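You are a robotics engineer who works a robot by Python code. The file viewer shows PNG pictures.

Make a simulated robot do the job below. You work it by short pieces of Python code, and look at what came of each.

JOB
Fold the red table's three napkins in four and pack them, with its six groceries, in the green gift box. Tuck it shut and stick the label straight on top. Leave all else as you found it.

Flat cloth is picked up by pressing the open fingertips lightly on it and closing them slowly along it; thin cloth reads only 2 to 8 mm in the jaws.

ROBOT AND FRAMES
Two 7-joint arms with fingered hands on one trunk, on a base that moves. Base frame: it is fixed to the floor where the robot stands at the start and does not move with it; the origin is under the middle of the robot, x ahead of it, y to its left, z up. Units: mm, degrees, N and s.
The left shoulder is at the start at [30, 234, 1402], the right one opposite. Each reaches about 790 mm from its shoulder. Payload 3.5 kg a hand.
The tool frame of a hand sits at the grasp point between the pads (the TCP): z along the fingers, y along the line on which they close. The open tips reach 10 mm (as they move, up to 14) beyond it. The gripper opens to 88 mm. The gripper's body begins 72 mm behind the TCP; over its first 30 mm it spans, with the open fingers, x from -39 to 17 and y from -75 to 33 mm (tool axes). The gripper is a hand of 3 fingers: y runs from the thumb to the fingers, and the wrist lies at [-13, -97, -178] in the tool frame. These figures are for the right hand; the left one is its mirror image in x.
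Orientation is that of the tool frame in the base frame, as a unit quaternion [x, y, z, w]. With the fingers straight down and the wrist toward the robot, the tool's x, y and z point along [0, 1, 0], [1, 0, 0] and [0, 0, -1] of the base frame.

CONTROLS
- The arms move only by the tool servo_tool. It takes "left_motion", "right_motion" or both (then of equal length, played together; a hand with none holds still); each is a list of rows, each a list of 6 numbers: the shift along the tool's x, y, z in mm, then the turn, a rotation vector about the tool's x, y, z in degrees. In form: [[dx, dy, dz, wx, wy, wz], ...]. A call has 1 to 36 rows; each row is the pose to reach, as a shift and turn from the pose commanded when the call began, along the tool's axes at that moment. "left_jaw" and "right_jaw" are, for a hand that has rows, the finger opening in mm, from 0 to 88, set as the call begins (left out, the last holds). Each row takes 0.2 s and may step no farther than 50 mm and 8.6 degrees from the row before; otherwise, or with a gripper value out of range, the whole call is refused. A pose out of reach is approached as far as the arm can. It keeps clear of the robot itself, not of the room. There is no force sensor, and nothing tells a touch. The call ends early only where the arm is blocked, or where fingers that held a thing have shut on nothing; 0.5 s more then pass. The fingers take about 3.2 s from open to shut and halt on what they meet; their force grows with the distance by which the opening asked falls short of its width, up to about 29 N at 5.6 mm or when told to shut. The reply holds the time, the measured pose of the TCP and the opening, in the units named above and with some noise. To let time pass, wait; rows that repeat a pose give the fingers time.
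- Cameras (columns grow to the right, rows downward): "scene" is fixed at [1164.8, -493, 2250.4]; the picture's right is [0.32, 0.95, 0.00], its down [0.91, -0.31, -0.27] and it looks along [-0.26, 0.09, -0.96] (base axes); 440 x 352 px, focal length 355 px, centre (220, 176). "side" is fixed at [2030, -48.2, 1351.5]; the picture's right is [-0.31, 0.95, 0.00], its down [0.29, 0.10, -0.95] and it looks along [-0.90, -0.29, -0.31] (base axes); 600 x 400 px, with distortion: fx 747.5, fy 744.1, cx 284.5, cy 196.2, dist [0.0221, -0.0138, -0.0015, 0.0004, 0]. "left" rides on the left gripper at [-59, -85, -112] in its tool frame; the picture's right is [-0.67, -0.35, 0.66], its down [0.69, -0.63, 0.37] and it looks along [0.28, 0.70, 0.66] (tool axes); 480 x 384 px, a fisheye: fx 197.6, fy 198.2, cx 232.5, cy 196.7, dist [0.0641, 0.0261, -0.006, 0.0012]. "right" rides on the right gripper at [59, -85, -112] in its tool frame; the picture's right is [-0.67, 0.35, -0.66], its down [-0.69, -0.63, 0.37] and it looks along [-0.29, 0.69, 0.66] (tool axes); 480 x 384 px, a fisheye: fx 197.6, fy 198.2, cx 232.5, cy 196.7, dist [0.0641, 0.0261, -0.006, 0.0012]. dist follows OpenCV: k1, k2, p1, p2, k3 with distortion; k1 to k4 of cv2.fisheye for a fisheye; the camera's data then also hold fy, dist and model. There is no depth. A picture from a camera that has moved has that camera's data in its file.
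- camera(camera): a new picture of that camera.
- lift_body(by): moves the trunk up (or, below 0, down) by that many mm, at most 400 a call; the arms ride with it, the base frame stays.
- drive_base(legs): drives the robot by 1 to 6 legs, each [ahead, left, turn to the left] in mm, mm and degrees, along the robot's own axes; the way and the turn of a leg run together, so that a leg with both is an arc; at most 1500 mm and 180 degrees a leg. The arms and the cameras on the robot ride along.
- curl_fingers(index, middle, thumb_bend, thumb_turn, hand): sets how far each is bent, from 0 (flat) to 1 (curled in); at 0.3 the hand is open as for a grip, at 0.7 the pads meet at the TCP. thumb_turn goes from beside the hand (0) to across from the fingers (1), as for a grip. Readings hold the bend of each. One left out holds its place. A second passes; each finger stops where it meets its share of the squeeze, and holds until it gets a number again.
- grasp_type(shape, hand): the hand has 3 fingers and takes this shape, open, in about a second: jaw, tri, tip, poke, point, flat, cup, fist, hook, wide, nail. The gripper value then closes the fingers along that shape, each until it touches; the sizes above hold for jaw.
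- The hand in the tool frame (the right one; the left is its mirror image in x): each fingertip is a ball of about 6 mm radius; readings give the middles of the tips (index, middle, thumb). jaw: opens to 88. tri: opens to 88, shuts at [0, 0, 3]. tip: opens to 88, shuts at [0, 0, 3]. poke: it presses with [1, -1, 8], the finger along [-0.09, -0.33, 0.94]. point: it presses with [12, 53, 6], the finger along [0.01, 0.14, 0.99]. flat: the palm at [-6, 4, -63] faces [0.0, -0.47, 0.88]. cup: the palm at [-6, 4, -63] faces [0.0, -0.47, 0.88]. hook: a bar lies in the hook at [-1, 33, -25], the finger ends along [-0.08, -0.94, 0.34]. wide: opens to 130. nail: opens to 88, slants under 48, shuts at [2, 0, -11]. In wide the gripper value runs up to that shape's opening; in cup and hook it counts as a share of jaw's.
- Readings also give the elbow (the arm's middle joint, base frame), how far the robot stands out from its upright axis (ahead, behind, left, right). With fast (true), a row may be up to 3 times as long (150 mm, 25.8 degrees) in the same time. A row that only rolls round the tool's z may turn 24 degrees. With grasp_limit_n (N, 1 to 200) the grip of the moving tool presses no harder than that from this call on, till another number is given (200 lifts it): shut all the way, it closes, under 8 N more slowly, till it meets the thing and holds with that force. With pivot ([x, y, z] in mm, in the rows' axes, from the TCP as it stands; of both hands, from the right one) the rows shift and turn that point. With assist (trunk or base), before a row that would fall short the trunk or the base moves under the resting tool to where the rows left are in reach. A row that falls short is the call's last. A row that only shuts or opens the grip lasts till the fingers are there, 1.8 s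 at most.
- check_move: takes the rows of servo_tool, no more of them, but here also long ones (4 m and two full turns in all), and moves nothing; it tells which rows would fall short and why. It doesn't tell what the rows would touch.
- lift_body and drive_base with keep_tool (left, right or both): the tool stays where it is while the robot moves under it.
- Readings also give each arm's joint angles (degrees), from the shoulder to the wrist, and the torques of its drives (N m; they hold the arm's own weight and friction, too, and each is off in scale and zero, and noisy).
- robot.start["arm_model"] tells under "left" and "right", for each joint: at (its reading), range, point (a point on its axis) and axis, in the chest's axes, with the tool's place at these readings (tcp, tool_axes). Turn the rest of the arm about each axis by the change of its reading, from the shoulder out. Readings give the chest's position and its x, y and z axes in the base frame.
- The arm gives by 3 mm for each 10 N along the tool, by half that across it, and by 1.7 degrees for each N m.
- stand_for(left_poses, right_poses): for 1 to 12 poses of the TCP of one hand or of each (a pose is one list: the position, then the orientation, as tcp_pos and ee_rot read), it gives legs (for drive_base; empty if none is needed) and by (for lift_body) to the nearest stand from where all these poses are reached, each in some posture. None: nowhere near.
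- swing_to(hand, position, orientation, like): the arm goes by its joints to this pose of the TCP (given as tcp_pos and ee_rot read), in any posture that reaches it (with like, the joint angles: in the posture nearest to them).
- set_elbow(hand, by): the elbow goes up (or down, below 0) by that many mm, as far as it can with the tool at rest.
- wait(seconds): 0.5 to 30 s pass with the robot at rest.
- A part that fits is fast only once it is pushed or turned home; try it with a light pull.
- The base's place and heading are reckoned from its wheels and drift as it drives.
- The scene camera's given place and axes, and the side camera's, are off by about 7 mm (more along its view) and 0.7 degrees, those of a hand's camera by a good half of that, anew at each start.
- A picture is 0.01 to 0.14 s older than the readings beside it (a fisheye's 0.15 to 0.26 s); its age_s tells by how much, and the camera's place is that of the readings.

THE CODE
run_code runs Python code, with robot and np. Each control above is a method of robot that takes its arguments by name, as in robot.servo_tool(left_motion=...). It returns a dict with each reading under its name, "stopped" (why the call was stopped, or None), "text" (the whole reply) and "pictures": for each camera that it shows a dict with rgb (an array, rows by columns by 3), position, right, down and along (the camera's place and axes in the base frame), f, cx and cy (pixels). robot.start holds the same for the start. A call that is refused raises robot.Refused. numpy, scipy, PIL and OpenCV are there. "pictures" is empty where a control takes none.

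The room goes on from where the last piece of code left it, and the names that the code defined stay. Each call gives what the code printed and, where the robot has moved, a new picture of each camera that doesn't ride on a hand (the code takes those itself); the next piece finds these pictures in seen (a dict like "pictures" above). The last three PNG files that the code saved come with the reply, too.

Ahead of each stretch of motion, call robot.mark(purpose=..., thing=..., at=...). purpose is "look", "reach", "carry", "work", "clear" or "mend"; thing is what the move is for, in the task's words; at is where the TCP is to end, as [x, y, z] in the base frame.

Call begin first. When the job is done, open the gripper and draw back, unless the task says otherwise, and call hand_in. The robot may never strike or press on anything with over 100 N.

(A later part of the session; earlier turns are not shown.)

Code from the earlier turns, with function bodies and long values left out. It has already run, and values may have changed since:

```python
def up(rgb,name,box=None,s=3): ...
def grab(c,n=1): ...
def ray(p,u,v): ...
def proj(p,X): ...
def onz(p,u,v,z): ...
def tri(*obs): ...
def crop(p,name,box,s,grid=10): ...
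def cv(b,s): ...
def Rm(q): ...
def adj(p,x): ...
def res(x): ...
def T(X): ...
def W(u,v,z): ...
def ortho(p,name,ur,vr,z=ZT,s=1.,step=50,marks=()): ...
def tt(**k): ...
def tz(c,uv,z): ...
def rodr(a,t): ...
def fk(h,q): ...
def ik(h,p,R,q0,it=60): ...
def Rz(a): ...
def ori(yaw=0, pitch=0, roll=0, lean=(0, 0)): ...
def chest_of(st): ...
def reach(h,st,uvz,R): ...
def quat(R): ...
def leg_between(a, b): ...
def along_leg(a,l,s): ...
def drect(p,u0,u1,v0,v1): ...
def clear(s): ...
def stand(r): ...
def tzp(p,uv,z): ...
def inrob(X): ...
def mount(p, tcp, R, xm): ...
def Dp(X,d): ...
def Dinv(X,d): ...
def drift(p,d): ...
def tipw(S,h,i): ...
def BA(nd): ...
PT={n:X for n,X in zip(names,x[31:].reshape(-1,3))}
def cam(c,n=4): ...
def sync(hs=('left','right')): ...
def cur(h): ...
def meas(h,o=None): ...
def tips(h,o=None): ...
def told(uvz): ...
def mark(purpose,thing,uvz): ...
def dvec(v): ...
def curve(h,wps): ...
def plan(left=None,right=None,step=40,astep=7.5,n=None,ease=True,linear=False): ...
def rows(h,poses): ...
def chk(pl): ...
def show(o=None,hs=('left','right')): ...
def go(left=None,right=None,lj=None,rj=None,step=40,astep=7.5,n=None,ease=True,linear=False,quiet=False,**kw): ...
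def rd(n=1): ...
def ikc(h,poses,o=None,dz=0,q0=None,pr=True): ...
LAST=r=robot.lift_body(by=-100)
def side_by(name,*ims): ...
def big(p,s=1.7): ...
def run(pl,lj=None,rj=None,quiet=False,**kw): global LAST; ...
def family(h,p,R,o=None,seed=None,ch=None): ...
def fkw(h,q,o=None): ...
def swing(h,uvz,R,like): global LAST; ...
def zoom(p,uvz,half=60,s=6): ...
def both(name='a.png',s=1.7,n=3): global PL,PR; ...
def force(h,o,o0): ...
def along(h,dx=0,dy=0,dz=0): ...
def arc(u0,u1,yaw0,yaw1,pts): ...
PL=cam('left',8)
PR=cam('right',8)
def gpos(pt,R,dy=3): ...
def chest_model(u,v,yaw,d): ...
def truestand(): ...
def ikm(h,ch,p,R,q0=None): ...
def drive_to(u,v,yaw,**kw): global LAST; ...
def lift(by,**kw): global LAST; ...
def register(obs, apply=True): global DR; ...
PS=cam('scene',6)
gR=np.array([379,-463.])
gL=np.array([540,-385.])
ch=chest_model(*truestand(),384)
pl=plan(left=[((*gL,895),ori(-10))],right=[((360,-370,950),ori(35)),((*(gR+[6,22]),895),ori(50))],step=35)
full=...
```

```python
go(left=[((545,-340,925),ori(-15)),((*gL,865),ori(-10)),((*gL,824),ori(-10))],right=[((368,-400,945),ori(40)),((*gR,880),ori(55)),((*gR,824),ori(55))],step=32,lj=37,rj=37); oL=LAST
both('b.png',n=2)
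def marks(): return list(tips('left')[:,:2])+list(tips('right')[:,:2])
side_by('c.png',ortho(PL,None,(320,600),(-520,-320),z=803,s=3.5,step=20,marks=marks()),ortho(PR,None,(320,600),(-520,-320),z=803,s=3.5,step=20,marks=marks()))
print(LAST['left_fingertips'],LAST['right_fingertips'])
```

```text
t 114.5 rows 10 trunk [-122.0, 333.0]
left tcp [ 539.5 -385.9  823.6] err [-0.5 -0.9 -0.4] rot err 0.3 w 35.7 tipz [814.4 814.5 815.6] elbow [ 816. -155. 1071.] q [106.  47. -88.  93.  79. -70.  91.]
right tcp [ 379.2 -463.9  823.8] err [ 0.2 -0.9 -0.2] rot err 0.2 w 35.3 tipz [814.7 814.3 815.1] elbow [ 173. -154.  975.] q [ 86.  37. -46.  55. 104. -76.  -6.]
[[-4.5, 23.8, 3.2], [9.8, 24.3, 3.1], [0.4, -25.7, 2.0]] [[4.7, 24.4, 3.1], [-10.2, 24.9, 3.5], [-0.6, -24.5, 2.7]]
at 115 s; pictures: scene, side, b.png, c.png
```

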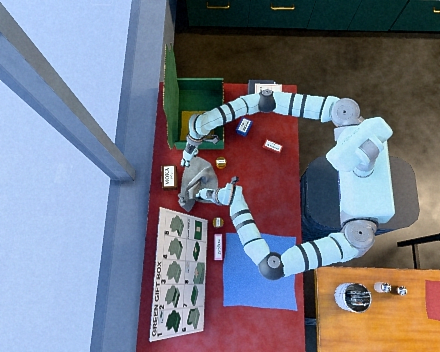

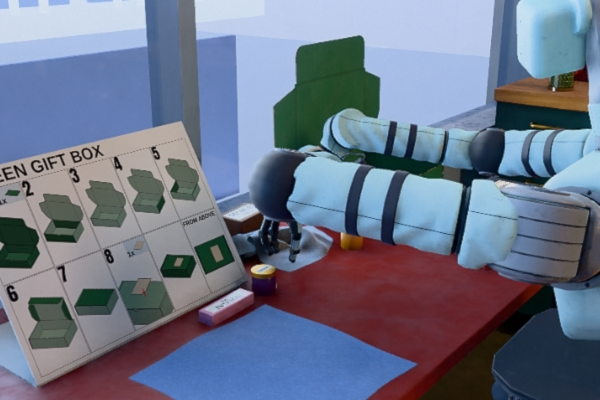

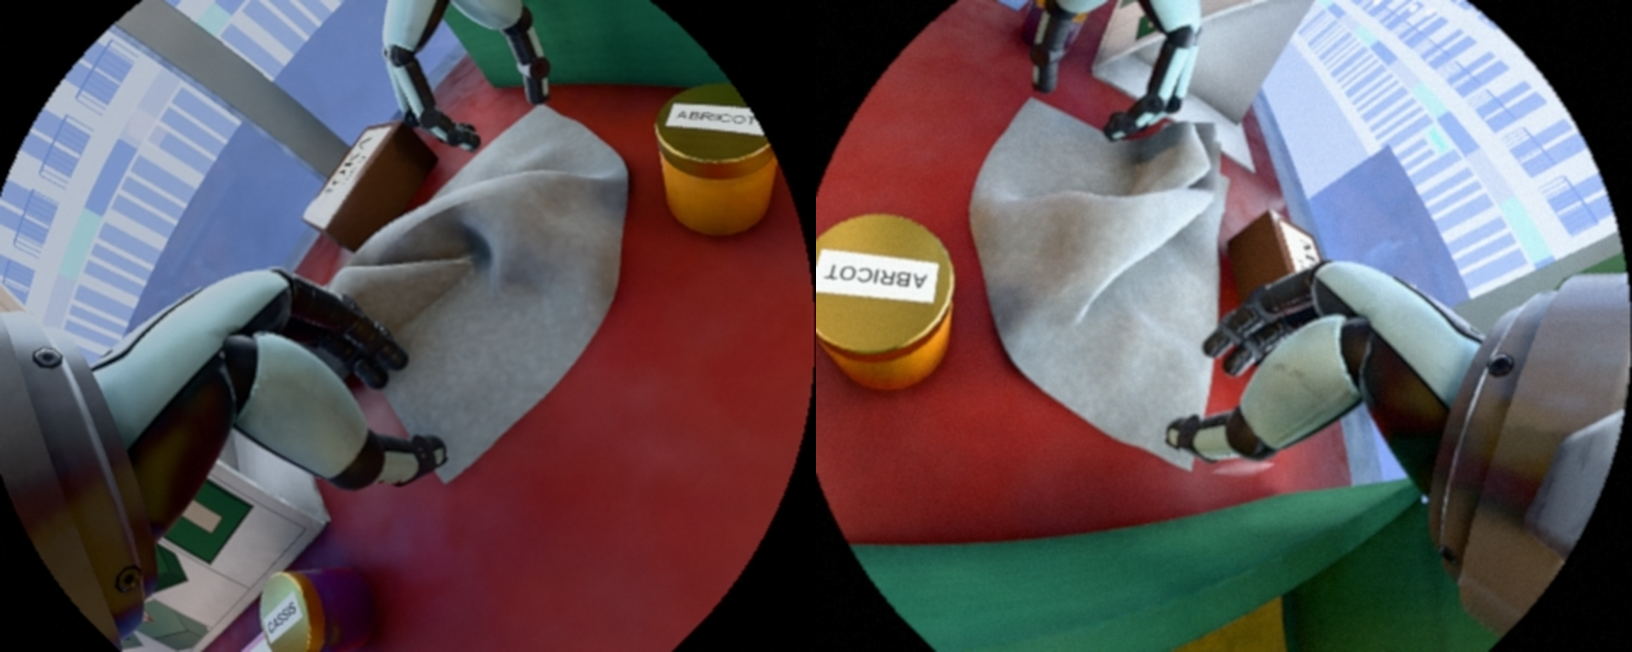

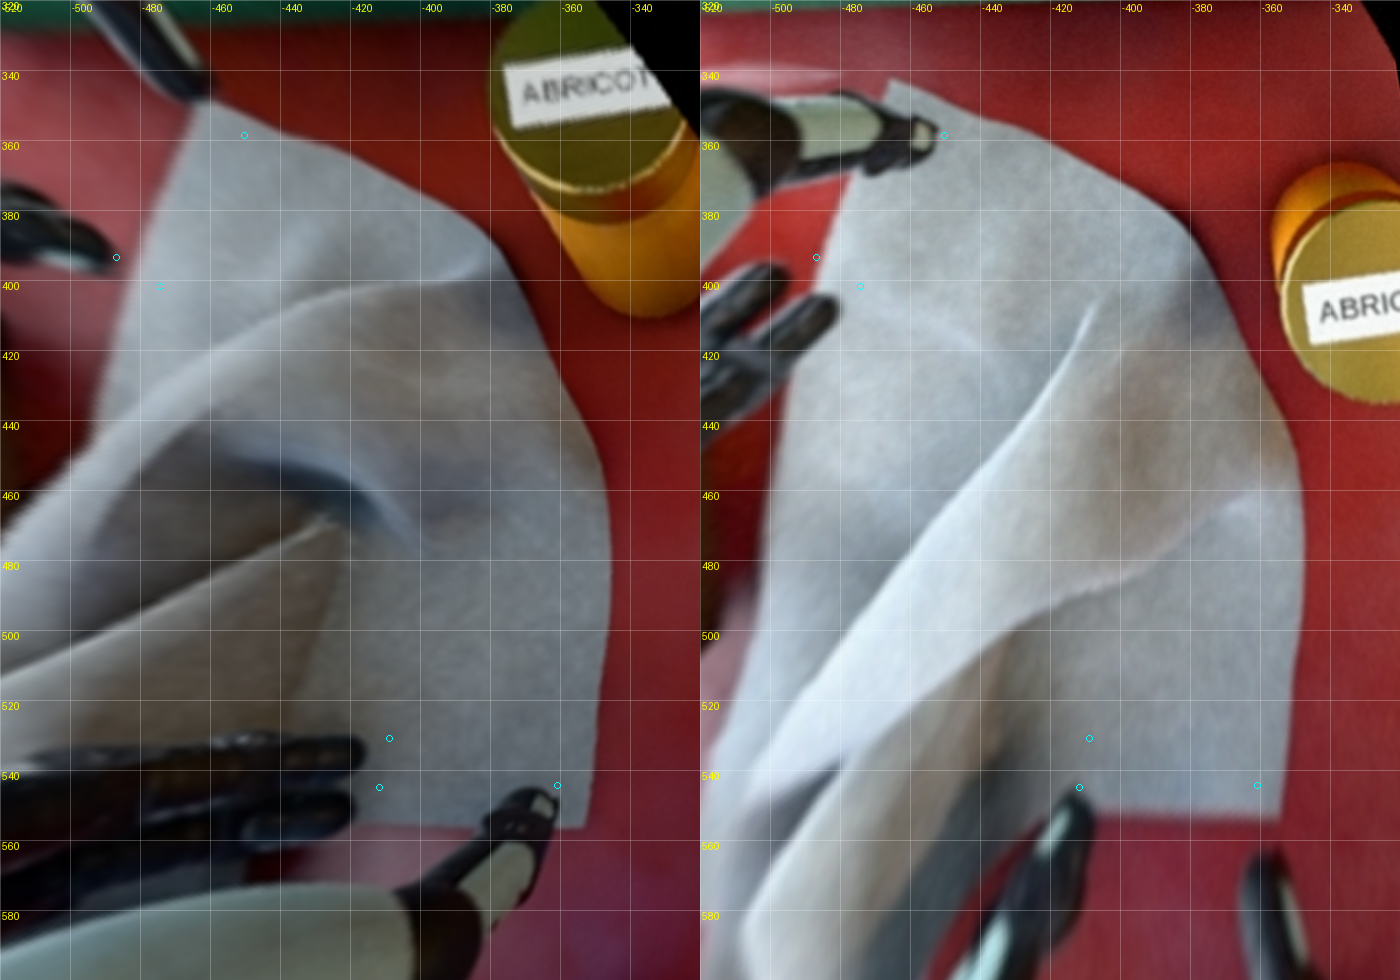

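```python
gR=np.array([384,-459.5]);gL=np.array([539.5,-385.])
RL=ori(-10,1);RR_=ori(60,0.3)
go(left=[((*gL,808.3),RL)],right=[((*gR,808.3),RR_)],n=3)
mark('work','pinch the grey napkin at two corners',(*gR,810))
go(left=[((*gL,808.3),RL)],right=[((*gR,808.3),RR_)],lj=0,rj=0,n=3,grasp_limit_n=11)
for h in ['left','right']: print(force(h,LAST,oL),LAST[h+'_fingertips'])
both('b.png',n=1); side_by('a.png',zoom(PL,cur('left')[0]),zoom(PR,cur('right')[0]))
```

```text
t 115.5 rows 3 trunk [-122.0, 333.0]
left tcp [ 538.7 -385.5  810. ] err [-0.8 -0.5  1.7] rot err 0.1 w 35.7 tipz [801.2 801.3 801.6] elbow [ 815. -156. 1061.] q [104.  46. -89.  93.  75. -69.  93.]
right tcp [ 383.7 -459.6  810.4] err [-0.3 -0.1  2.1] rot err 0.4 w 35.7 tipz [801.4 801.1 801.9] elbow [ 180. -153.  968.] q [ 85.  35. -45.  53. 106. -77. -13.]
t 118.2 rows 3 trunk [-122.0, 333.0]
left tcp [ 538.6 -385.5  810. ] err [-0.9 -0.5  1.7] rot err 0.1 w 0.0 tipz [800.9 801.4 801.2] elbow [ 815. -156. 1061.] q [104.  46. -89.  93.  75. -69.  93.]
right tcp [ 384.6 -459.7  811. ] err [ 0.6 -0.2  2.7] rot err 0.4 w 0.0 tipz [802.5 801.2 801.9] elbow [ 181. -154.  968.] q [ 85.  35. -45.  52. 106. -77. -13.]
[-1.8 -0.9  2.3] [[-2.9, 1.5, 3.1], [10.3, -0.9, 2.6], [2.4, -3.3, 2.7]]
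[-0.4  1.5  5.3] [[7.8, -1.2, 2.4], [-9.5, 1.5, 3.9], [-1.4, -8.3, 3.1]]
at 118 s; pictures: scene, side, b.png, a.png
```

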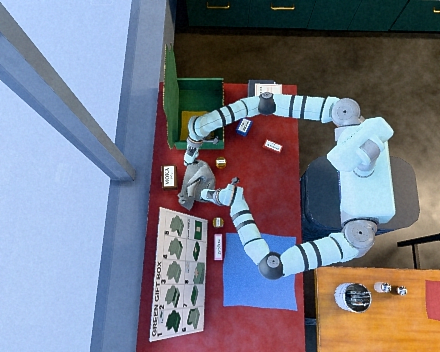

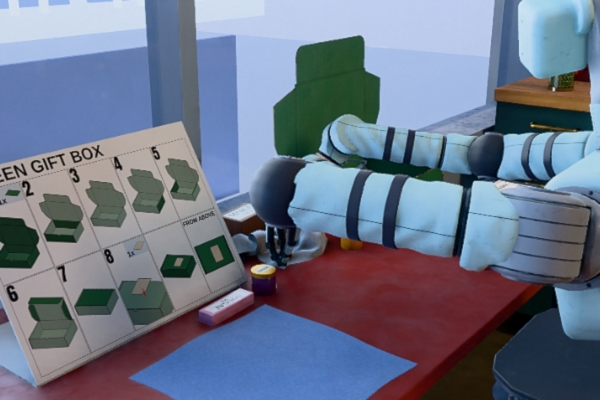

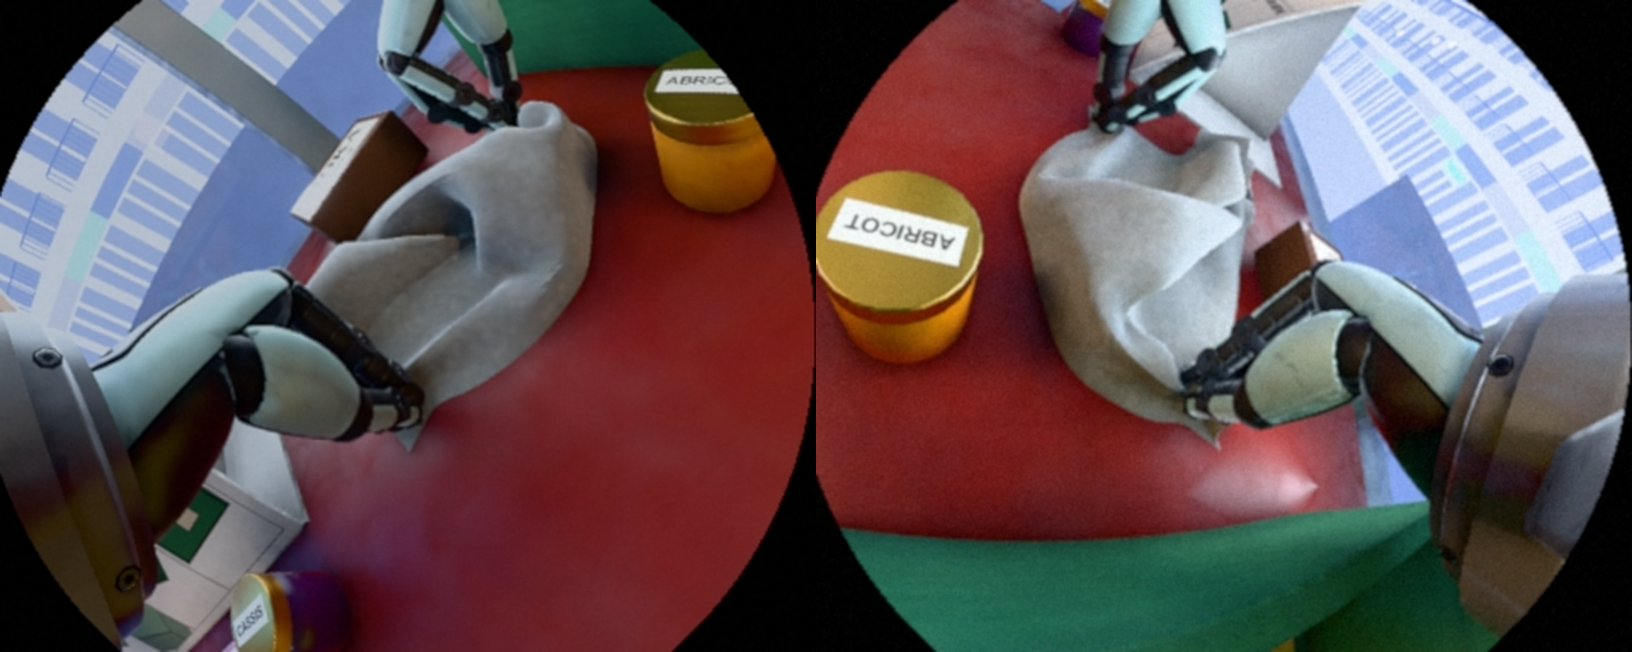

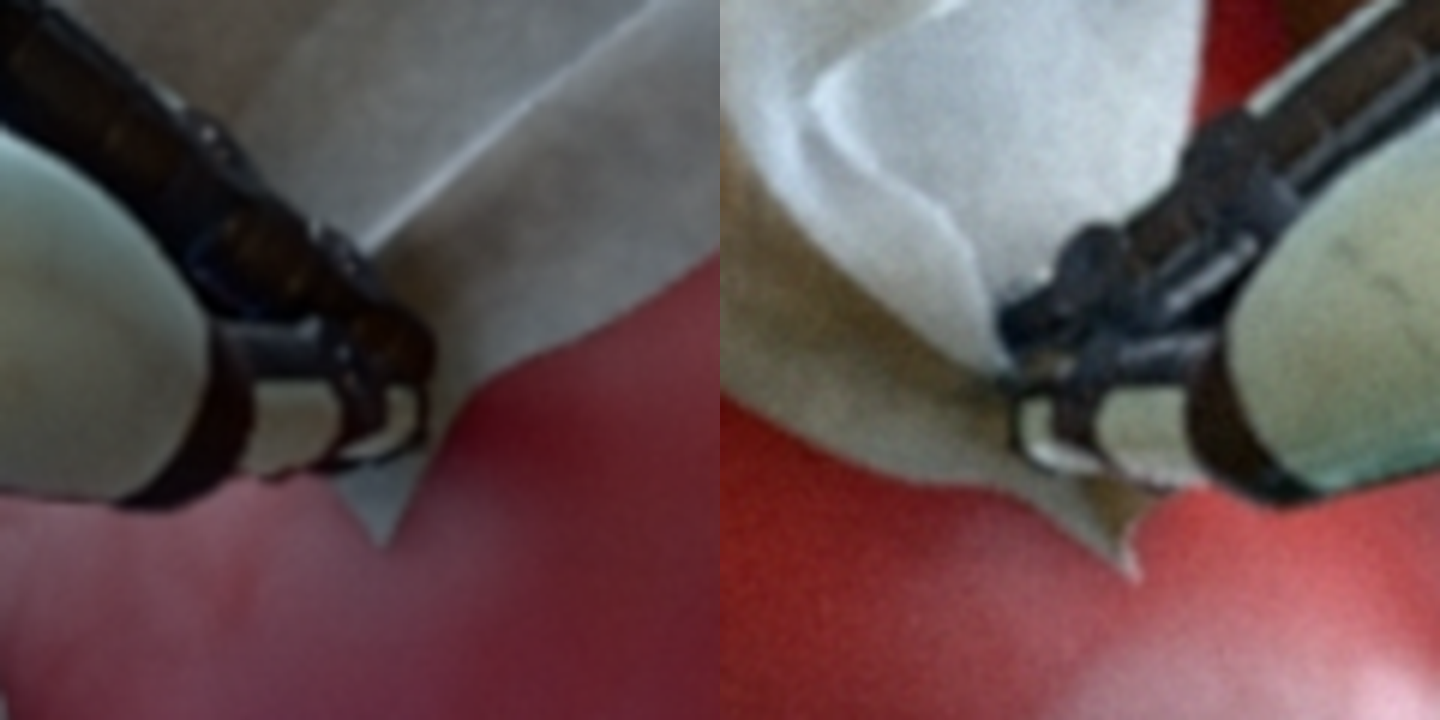

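```python
mark('work','lift the grey napkin by two corners',(390,-400,1100))
go(left=[((*(gL+[2,0]),835),RL)],right=[((*(gR+[0,3]),835),RR_)],n=3)
for h in ['left','right']: print(LAST[h+'_fingertips'])
both('b.png',n=1); side_by('a.png',zoom(PL,cur('left')[0]),zoom(PR,cur('right')[0]))
```

```text
t 120.0 rows 3 trunk [-122.0, 333.0]
left tcp [ 540.8 -386.1  835. ] err [-0.7 -1.1  0. ] rot err 0.2 w 0.0 tipz [825.3 826.4 824.9] elbow [ 819. -153. 1075.] q [106.  48. -88.  94.  79. -71.  92.]
right tcp [ 382.8 -456.9  834.6] err [-1.2 -0.4 -0.4] rot err 0.4 w 0.0 tipz [826.1 824.8 825.5] elbow [ 173. -155.  978.] q [ 86.  37. -44.  56. 107. -80.  -9.]
[[-4.7, 3.1, 3.7], [9.0, 2.5, 2.7], [1.1, -4.2, 4.0]]
[[7.8, -1.2, 2.4], [-9.5, 1.5, 3.9], [-1.4, -8.3, 3.1]]
at 120 s; pictures: scene, side, b.png, a.png
```

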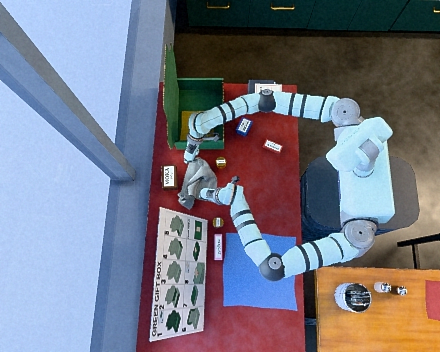

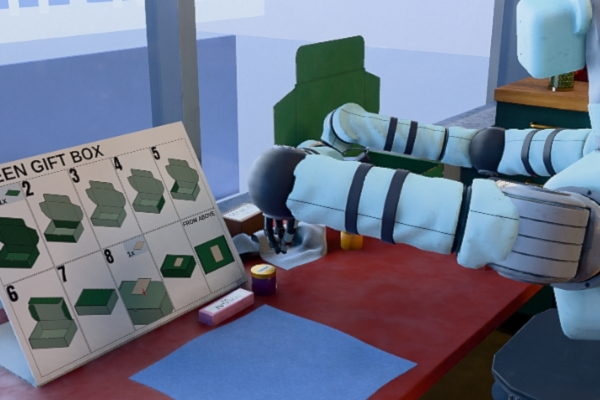

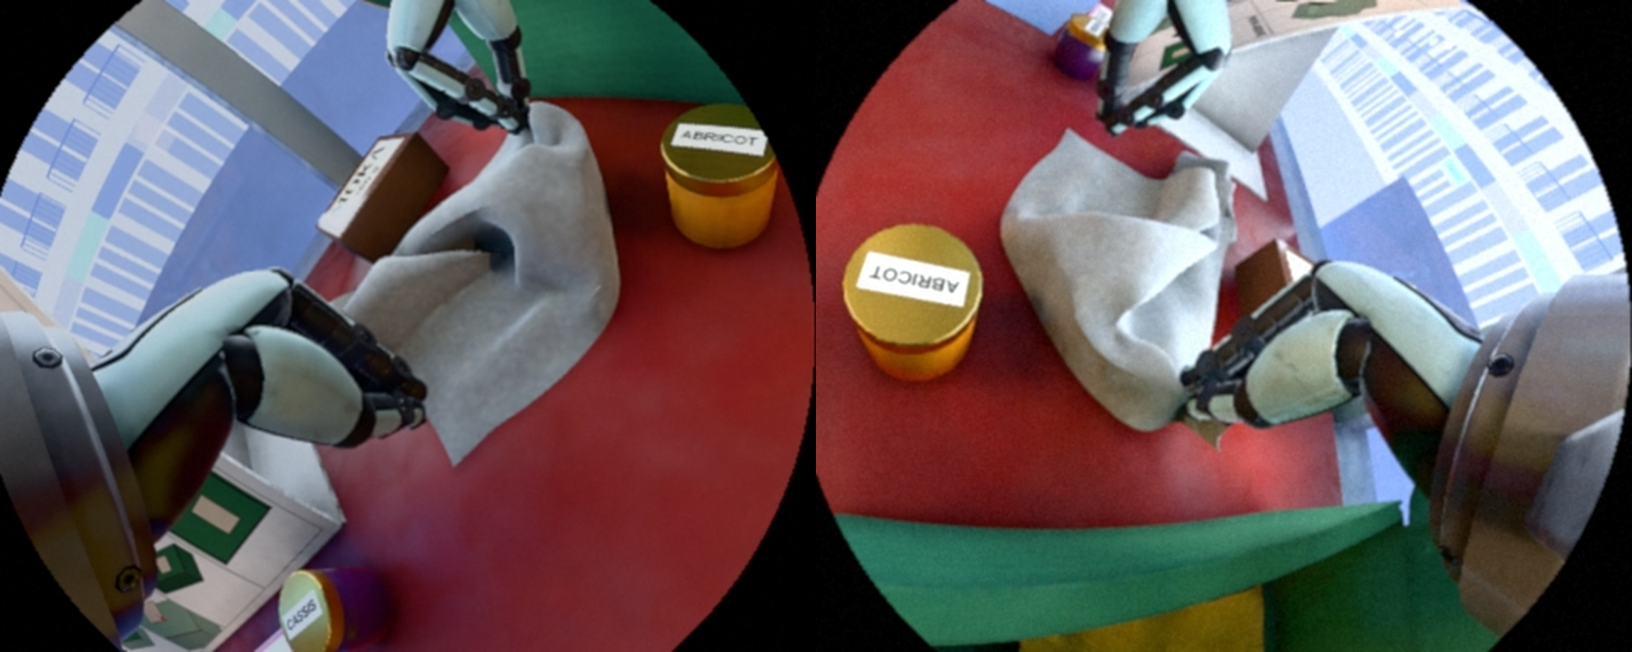

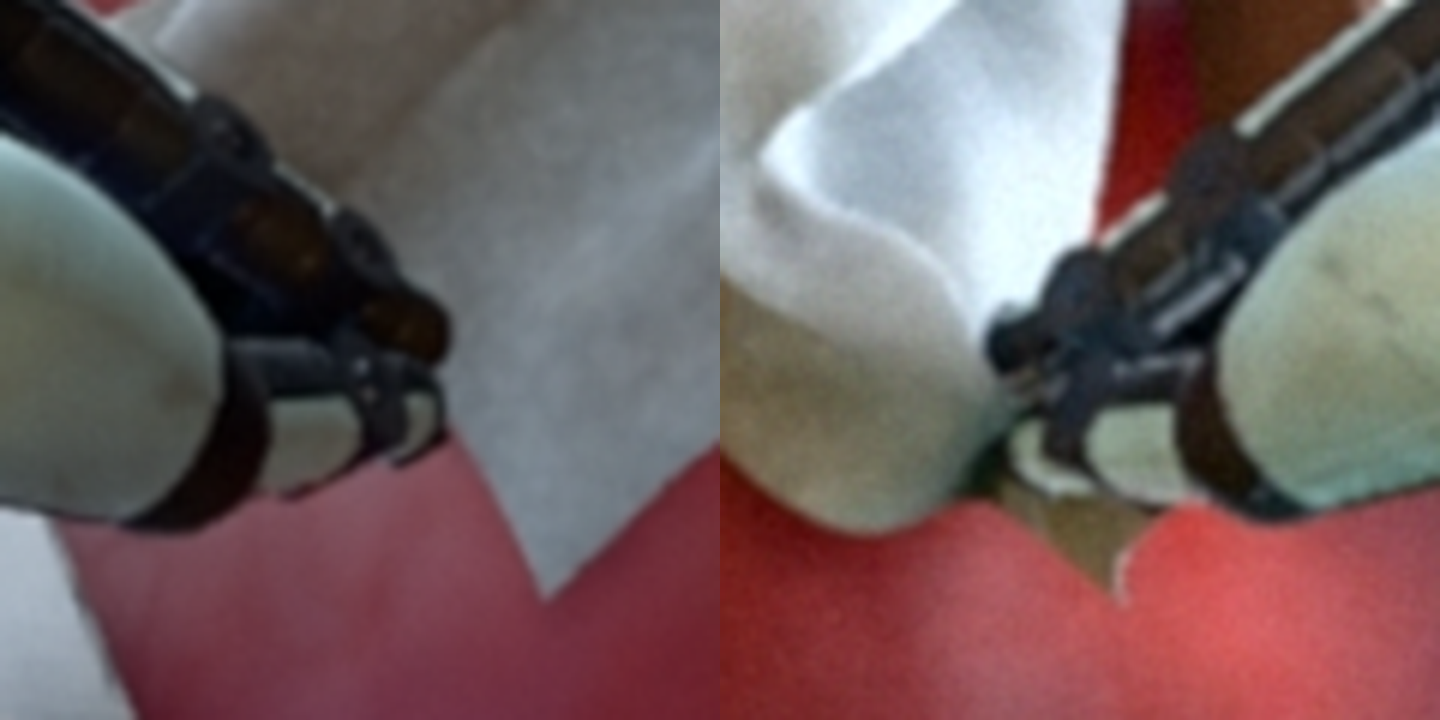

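```python
c=T(onz(PL,454/1.7-.5,467/1.7-.5,803)); print(c)
side_by('c.png',ortho(PL,None,(420,600),(-480,-320),z=803,s=3.5,step=20),ortho(PR,None,(420,600),(-480,-320),z=803,s=3.5,step=20))
```

```text
[ 553.35453114 -362.04709737  803.        ]
at 120 s; pictures: c.png
```

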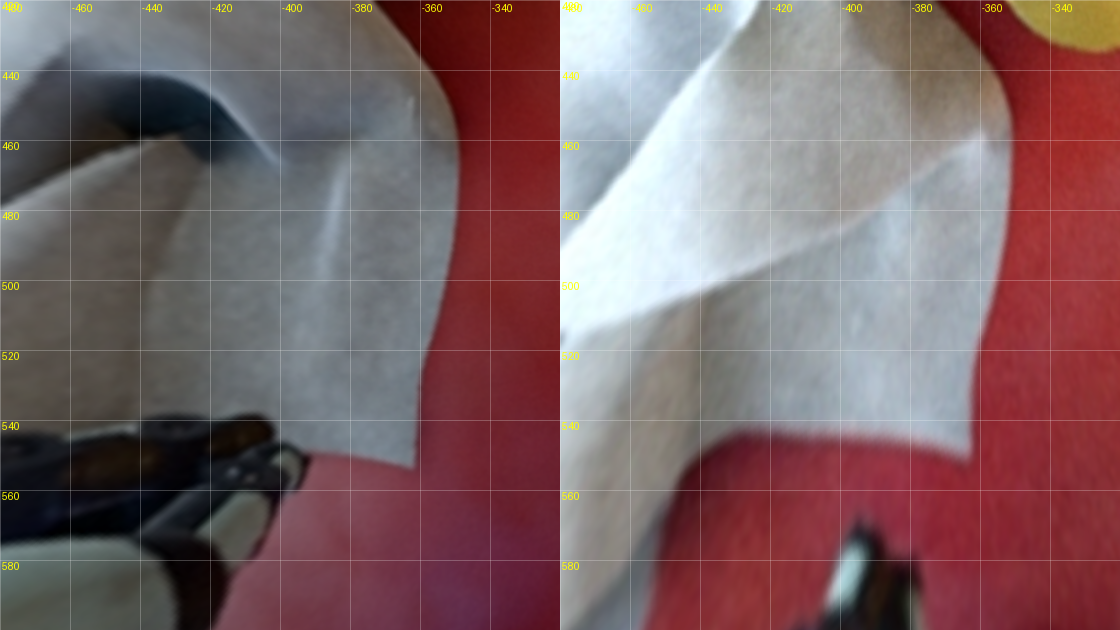

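```python
gL=np.array([533,-395.]); RL=ori(-12,-0.3)
mark('mend','grey napkin, regrip the left corner',(*gL,808))
go(left=[((*gL,820),RL)],lj=41,n=7,grasp_limit_n=12); oL=LAST
go(left=[((*gL,807.2),RL)],n=3); print(LAST['left_fingertips'],force('left',LAST,oL))
go(left=[((*gL,807.2),RL)],lj=18,n=2); print(LAST['left_fingertips'],force('left',LAST,oL))
PL=cam('left',1);PR=cam('right',1); side_by('a.png',zoom(PL,cur('left')[0]),zoom(PR,cur('left')[0],30,12))
```

```text
t 122.2 rows 7 trunk [-122.0, 333.0]
left tcp [ 532.5 -396.1  820.2] err [-0.5 -1.1  0.2] rot err 0.1 w 40.3 tipz [809.8 811.2 813.1] elbow [ 808. -157. 1064.] q [105.  45. -87.  89.  80. -68.  86.]
t 123.3 rows 3 trunk [-122.0, 333.0]
left tcp [ 531.9 -396.7  809.6] err [-1.1 -1.7  2.4] rot err 0.4 w 41.0 tipz [801.5 800.8 802.3] elbow [ 807. -159. 1056.] q [104.  44. -87.  89.  78. -67.  87.]
[[-4.7, 27.7, 2.1], [9.2, 25.3, 2.8], [-0.3, -27.7, 1.3]] [-1.6 -1.6  3.2]
t 124.6 rows 2 trunk [-122.0, 333.0]
left tcp [ 531.9 -396.5  808. ] err [-1.1 -1.5  0.8] rot err 0.1 w 17.1 tipz [801.  799.6 803. ] elbow [ 807. -159. 1056.] q [104.  44. -88.  89.  78. -68.  87.]
[[-5.3, 9.6, 1.0], [8.7, 11.7, 2.3], [-1.0, -3.9, -1.0]] [-0.9 -2.2 -0.2]
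at 125 s; pictures: scene, side, a.png
```

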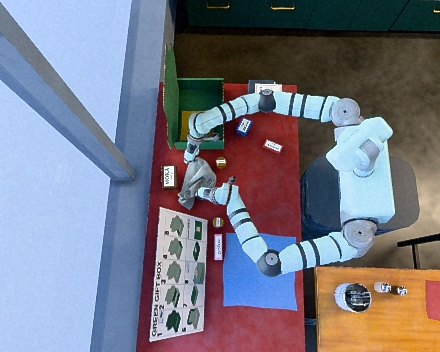

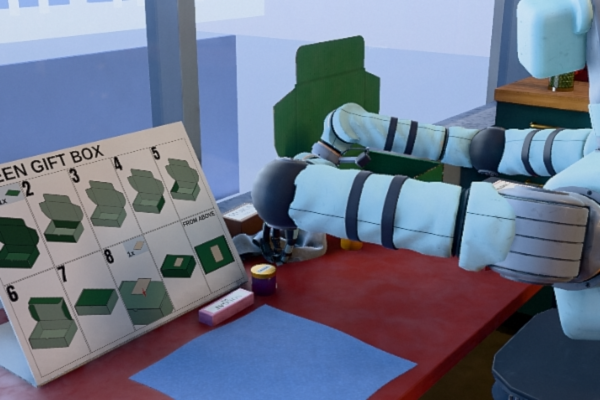

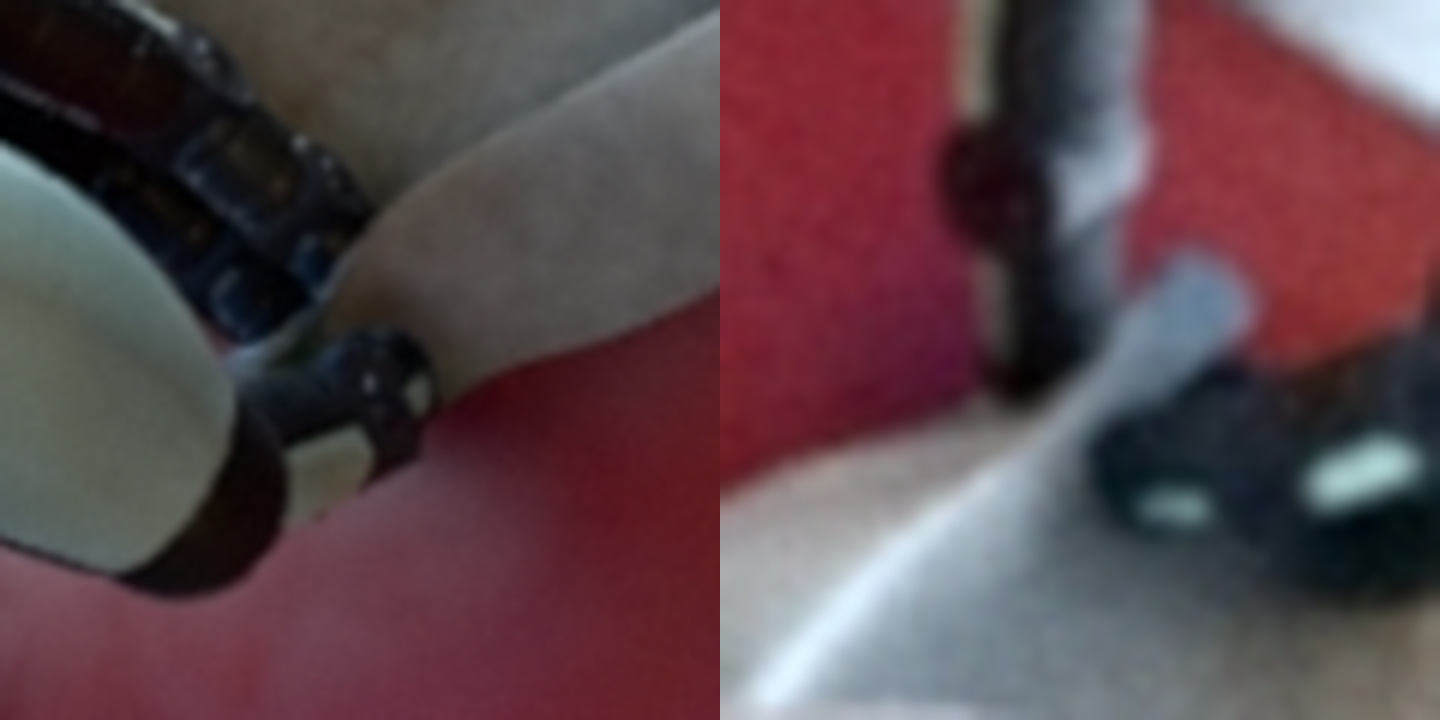

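```python
go(left=[((*gL,808.5),RL)],lj=0,n=2); print(LAST['left_fingertips'])
mark('work','lift the grey napkin by two corners',(385,-370,1105))
pl=plan(left=[((545,-394,850),ori(-12)),((612,-372,955),ori(-12))],right=[((384,-445,870),ori(50)),((385,-372,955),ori(10))],step=22); chk(pl); run(pl)
both('b.png',n=1)
```

```text
t 126.2 rows 2 trunk [-122.0, 333.0]
left tcp [ 532.4 -396.3  809.1] err [-0.6 -1.3  0.6] rot err 0.1 w 6.8 tipz [801.3 800.5 802.8] elbow [ 807. -159. 1057.] q [104.  44. -87.  89.  78. -68.  86.]
[[-5.4, 7.4, 1.8], [8.6, 7.0, 2.5], [-0.6, -5.0, 0.3]]
CHECK {'left': 9, 'right': 9} every row is in reach
left fingertips at the last pose, as now bent (base frame): [[899.0, -461.0, 953.0], [911.0, -468.0, 953.0], [909.0, -453.0, 954.0]]
right fingertips at the last pose, as now bent (base frame): [[702.0, -380.0, 953.0], [684.0, -379.0, 951.0], [694.0, -371.0, 952.0]]
t 128.4 rows 9 trunk [-122.0, 333.0]
left tcp [ 611.6 -372.7  954.9] err [-0.4 -0.7 -0.1] rot err 0.3 w 4.6 tipz [946.2 947.3 948. ] elbow [ 879. -110. 1135.] q [115.  64. -82. 100.  99. -77.  77.]
right tcp [ 384.8 -371.5  954.6] err [-0.2  0.5 -0.4] rot err 0.2 w 0.0 tipz [946.2 944.3 945.6] elbow [ 112. -135. 1073.] q [100.  56. -60.  99.  96. -97.  85.]
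at 129 s; pictures: scene, side, b.png
```

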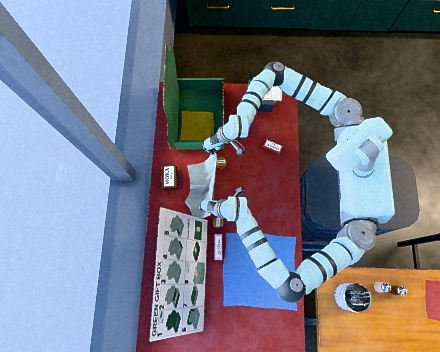

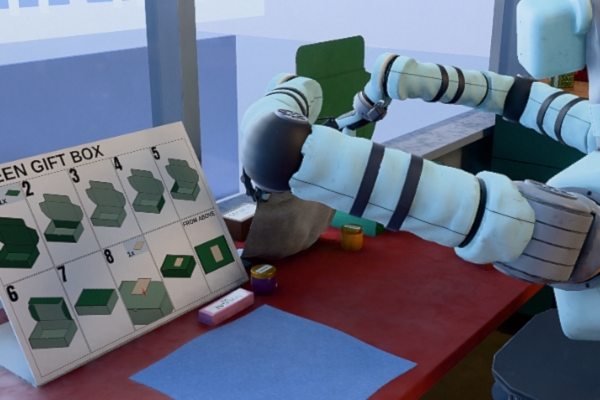

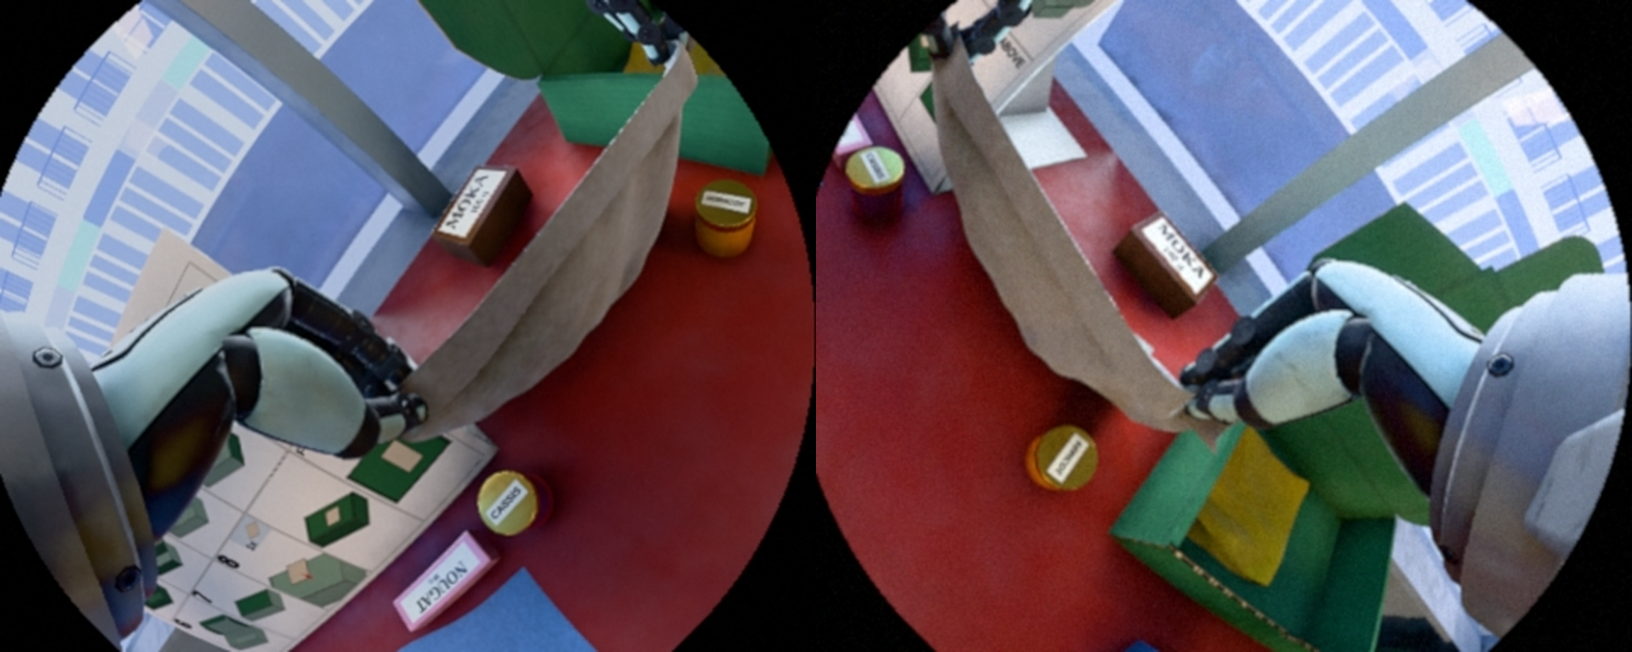

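```python
lift(160)
pl=plan(left=[((616,-200,1100),ori(-22))],right=[((392,-200,1100),ori(20))],step=25); chk(pl); run(pl)
import time; time.sleep(2)
both('b.png',n=1); PD=cam('side',2); crop(PD,'a.png',(260,60,480,330),5)
```

```text
None {} t 131.4 [-282.0, 173.0] chest [ 487.  252. 1207.] pitch 4.8
left tcp [ 611.2 -373.6 1113. ] err [0. 0. 0.] rot err 0.0 w 4.6 tipz [1104.3 1105.4 1106.1] elbow [ 848.  -77. 1263.] q [ 92.  50. -70.  81.  94. -80.  66.]
right tcp [ 385.2 -372.3 1113.1] err [0. 0. 0.] rot err 0.0 w 0.0 tipz [1104.7 1102.8 1104.1] elbow [ 146.  -87. 1237.] q [ 88.  44. -60.  80.  90. -89.  71.]
CHECK {'left': 9, 'right': 9} every row is in reach
left fingertips at the last pose, as now bent (base frame): [[963.0, -298.0, 1099.0], [974.0, -307.0, 1100.0], [974.0, -291.0, 1101.0]]
right fingertips at the last pose, as now bent (base frame): [[768.0, -219.0, 1098.0], [750.0, -221.0, 1096.0], [758.0, -213.0, 1097.0]]
t 134.0 rows 9 trunk [-282.0, 173.0]
left tcp [ 616.4 -199.5 1101.5] err [0.4 0.5 1.5] rot err 0.4 w 4.6 tipz [1092.9 1093.9 1094.6] elbow [ 935.  -12. 1277.] q [ 88.  70. -68. 126.  94. -81.  83.]
right tcp [ 390.8 -200.1 1100.3] err [-1.2 -0.1  0.3] rot err 0.5 w 0.0 tipz [1091.9 1090.1 1091.3] elbow [  68.  -43. 1248.] q [ 84.  61. -61. 125.  94. -94.  92.]
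at 136 s; pictures: scene, side, b.png, a.png
```

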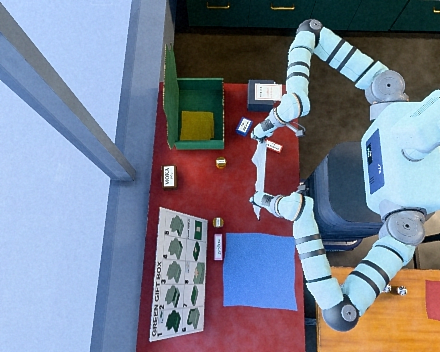

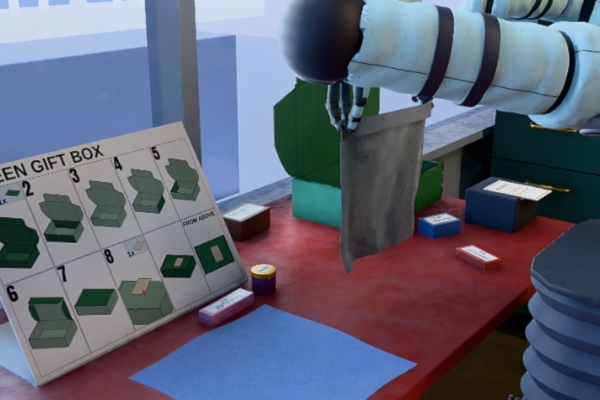

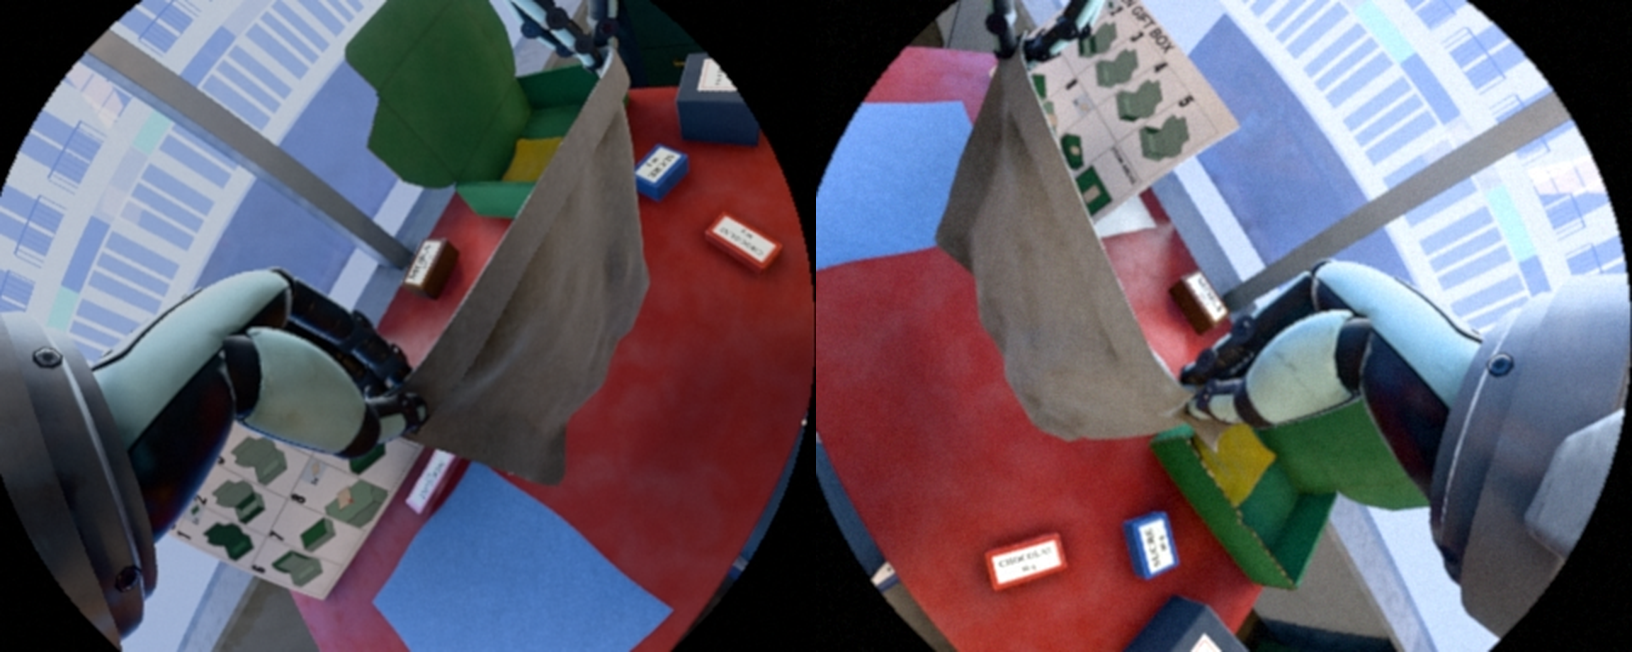

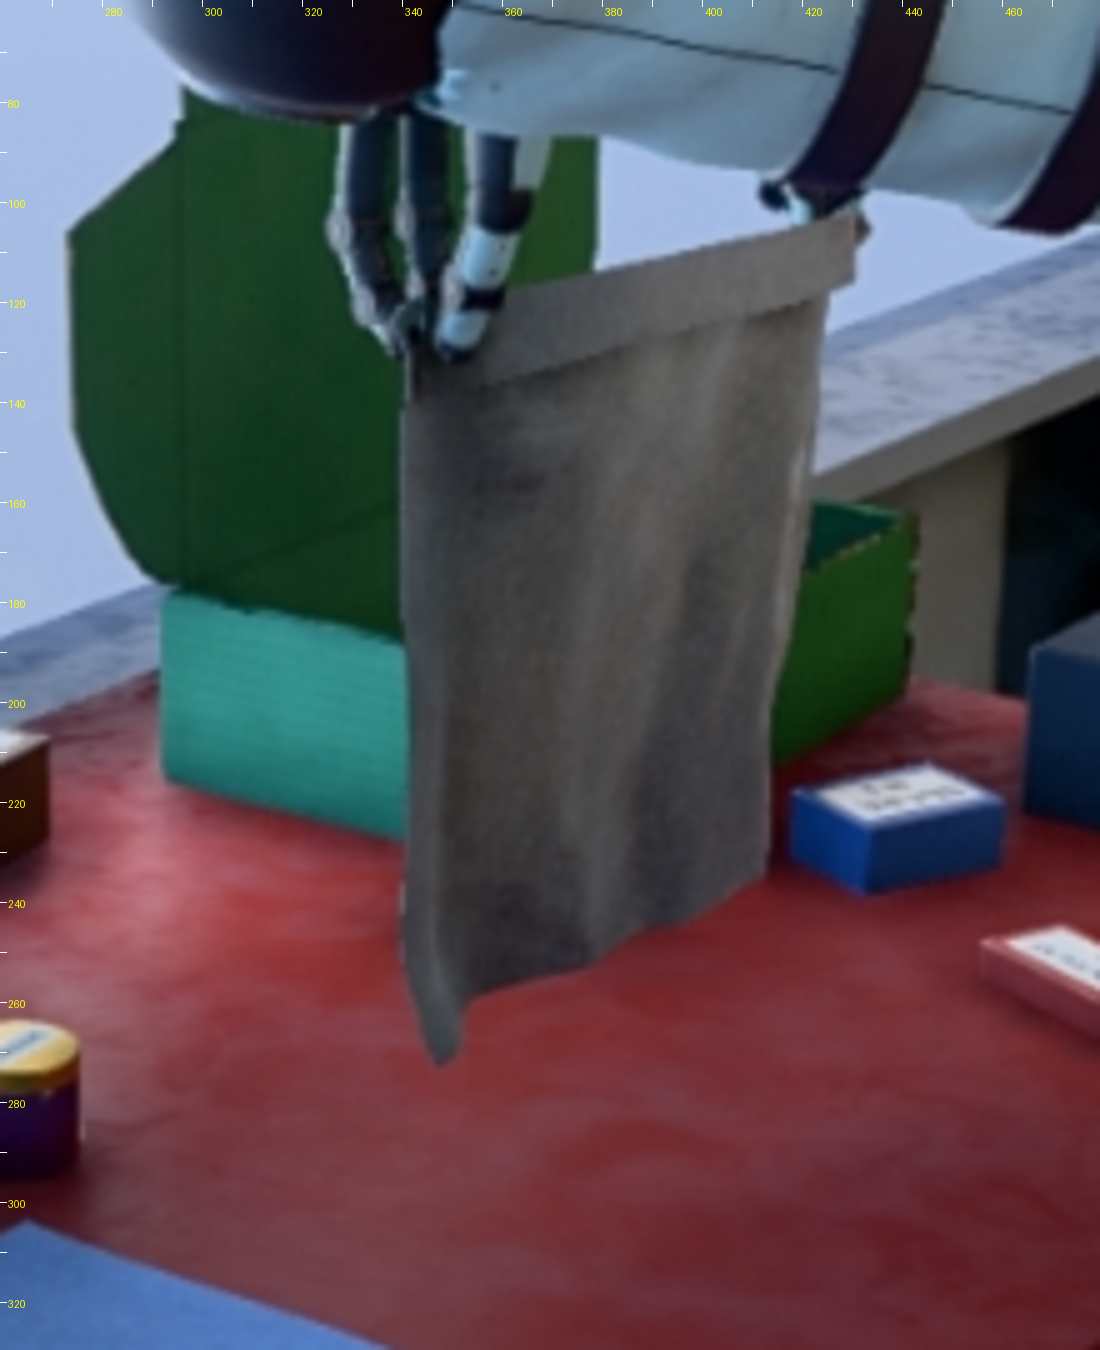

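```python
def onv(p,u,v,vv):
    o,d=ray(p,u,v); o=T(o); d=dvec(d); return o+d*(vv-o[1])/d[1]
print([np.round(onv(PD,*uv,-198)) for uv in [(348,272),(378,252),(412,234),(360,136),(430,116),(380,114)]])
mark('work','fold the grey napkin in half',(392,-285,900))
def two(pts,uL,uR,yL,yR):
    return dict(left=[((uL,v,z),ori(yL,lean=(l,0))) for v,z,l in pts],right=[((uR,v,z),ori(yR,lean=(l,0))) for v,z,l in pts])
pl=plan(**two([(-135,1085,0),(-128,1058,0),(-165,1028,0),(-295,903,0)],616,392,-25,25),step=18); chk(pl)
```

```text
[array([ 604., -198.,  863.]), array([ 516., -198.,  867.]), array([ 402., -198.,  864.]), array([ 581., -198., 1080.]), array([ 362., -198., 1072.]), array([ 526., -198., 1104.])]
CHECK {'left': 20, 'right': 20} every row is in reach
left fingertips at the last pose, as now bent (base frame): [[929.0, -386.0, 902.0], [941.0, -396.0, 903.0], [941.0, -381.0, 904.0]]
right fingertips at the last pose, as now bent (base frame): [[735.0, -309.0, 902.0], [717.0, -312.0, 900.0], [724.0, -304.0, 901.0]]
at 136 s; pictures: scene, side
```

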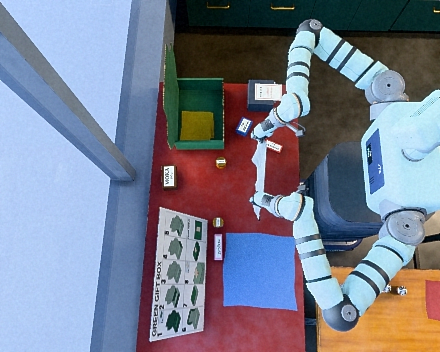

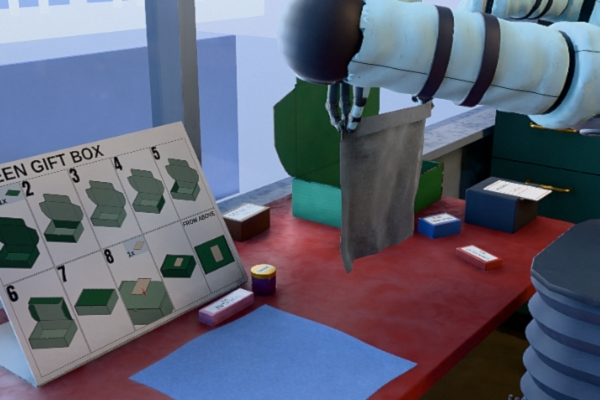

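```python
PS=cam('scene',8); crop(PS,'a.png',(235,120,300,230),11)
both('b.png',n=4); side_by('c.png',zoom(PL,(500,-198,950),110,3.4),zoom(PR,(500,-198,950),110,3.4))
```

```text
at 136 s; pictures: a.png, b.png, c.png
```

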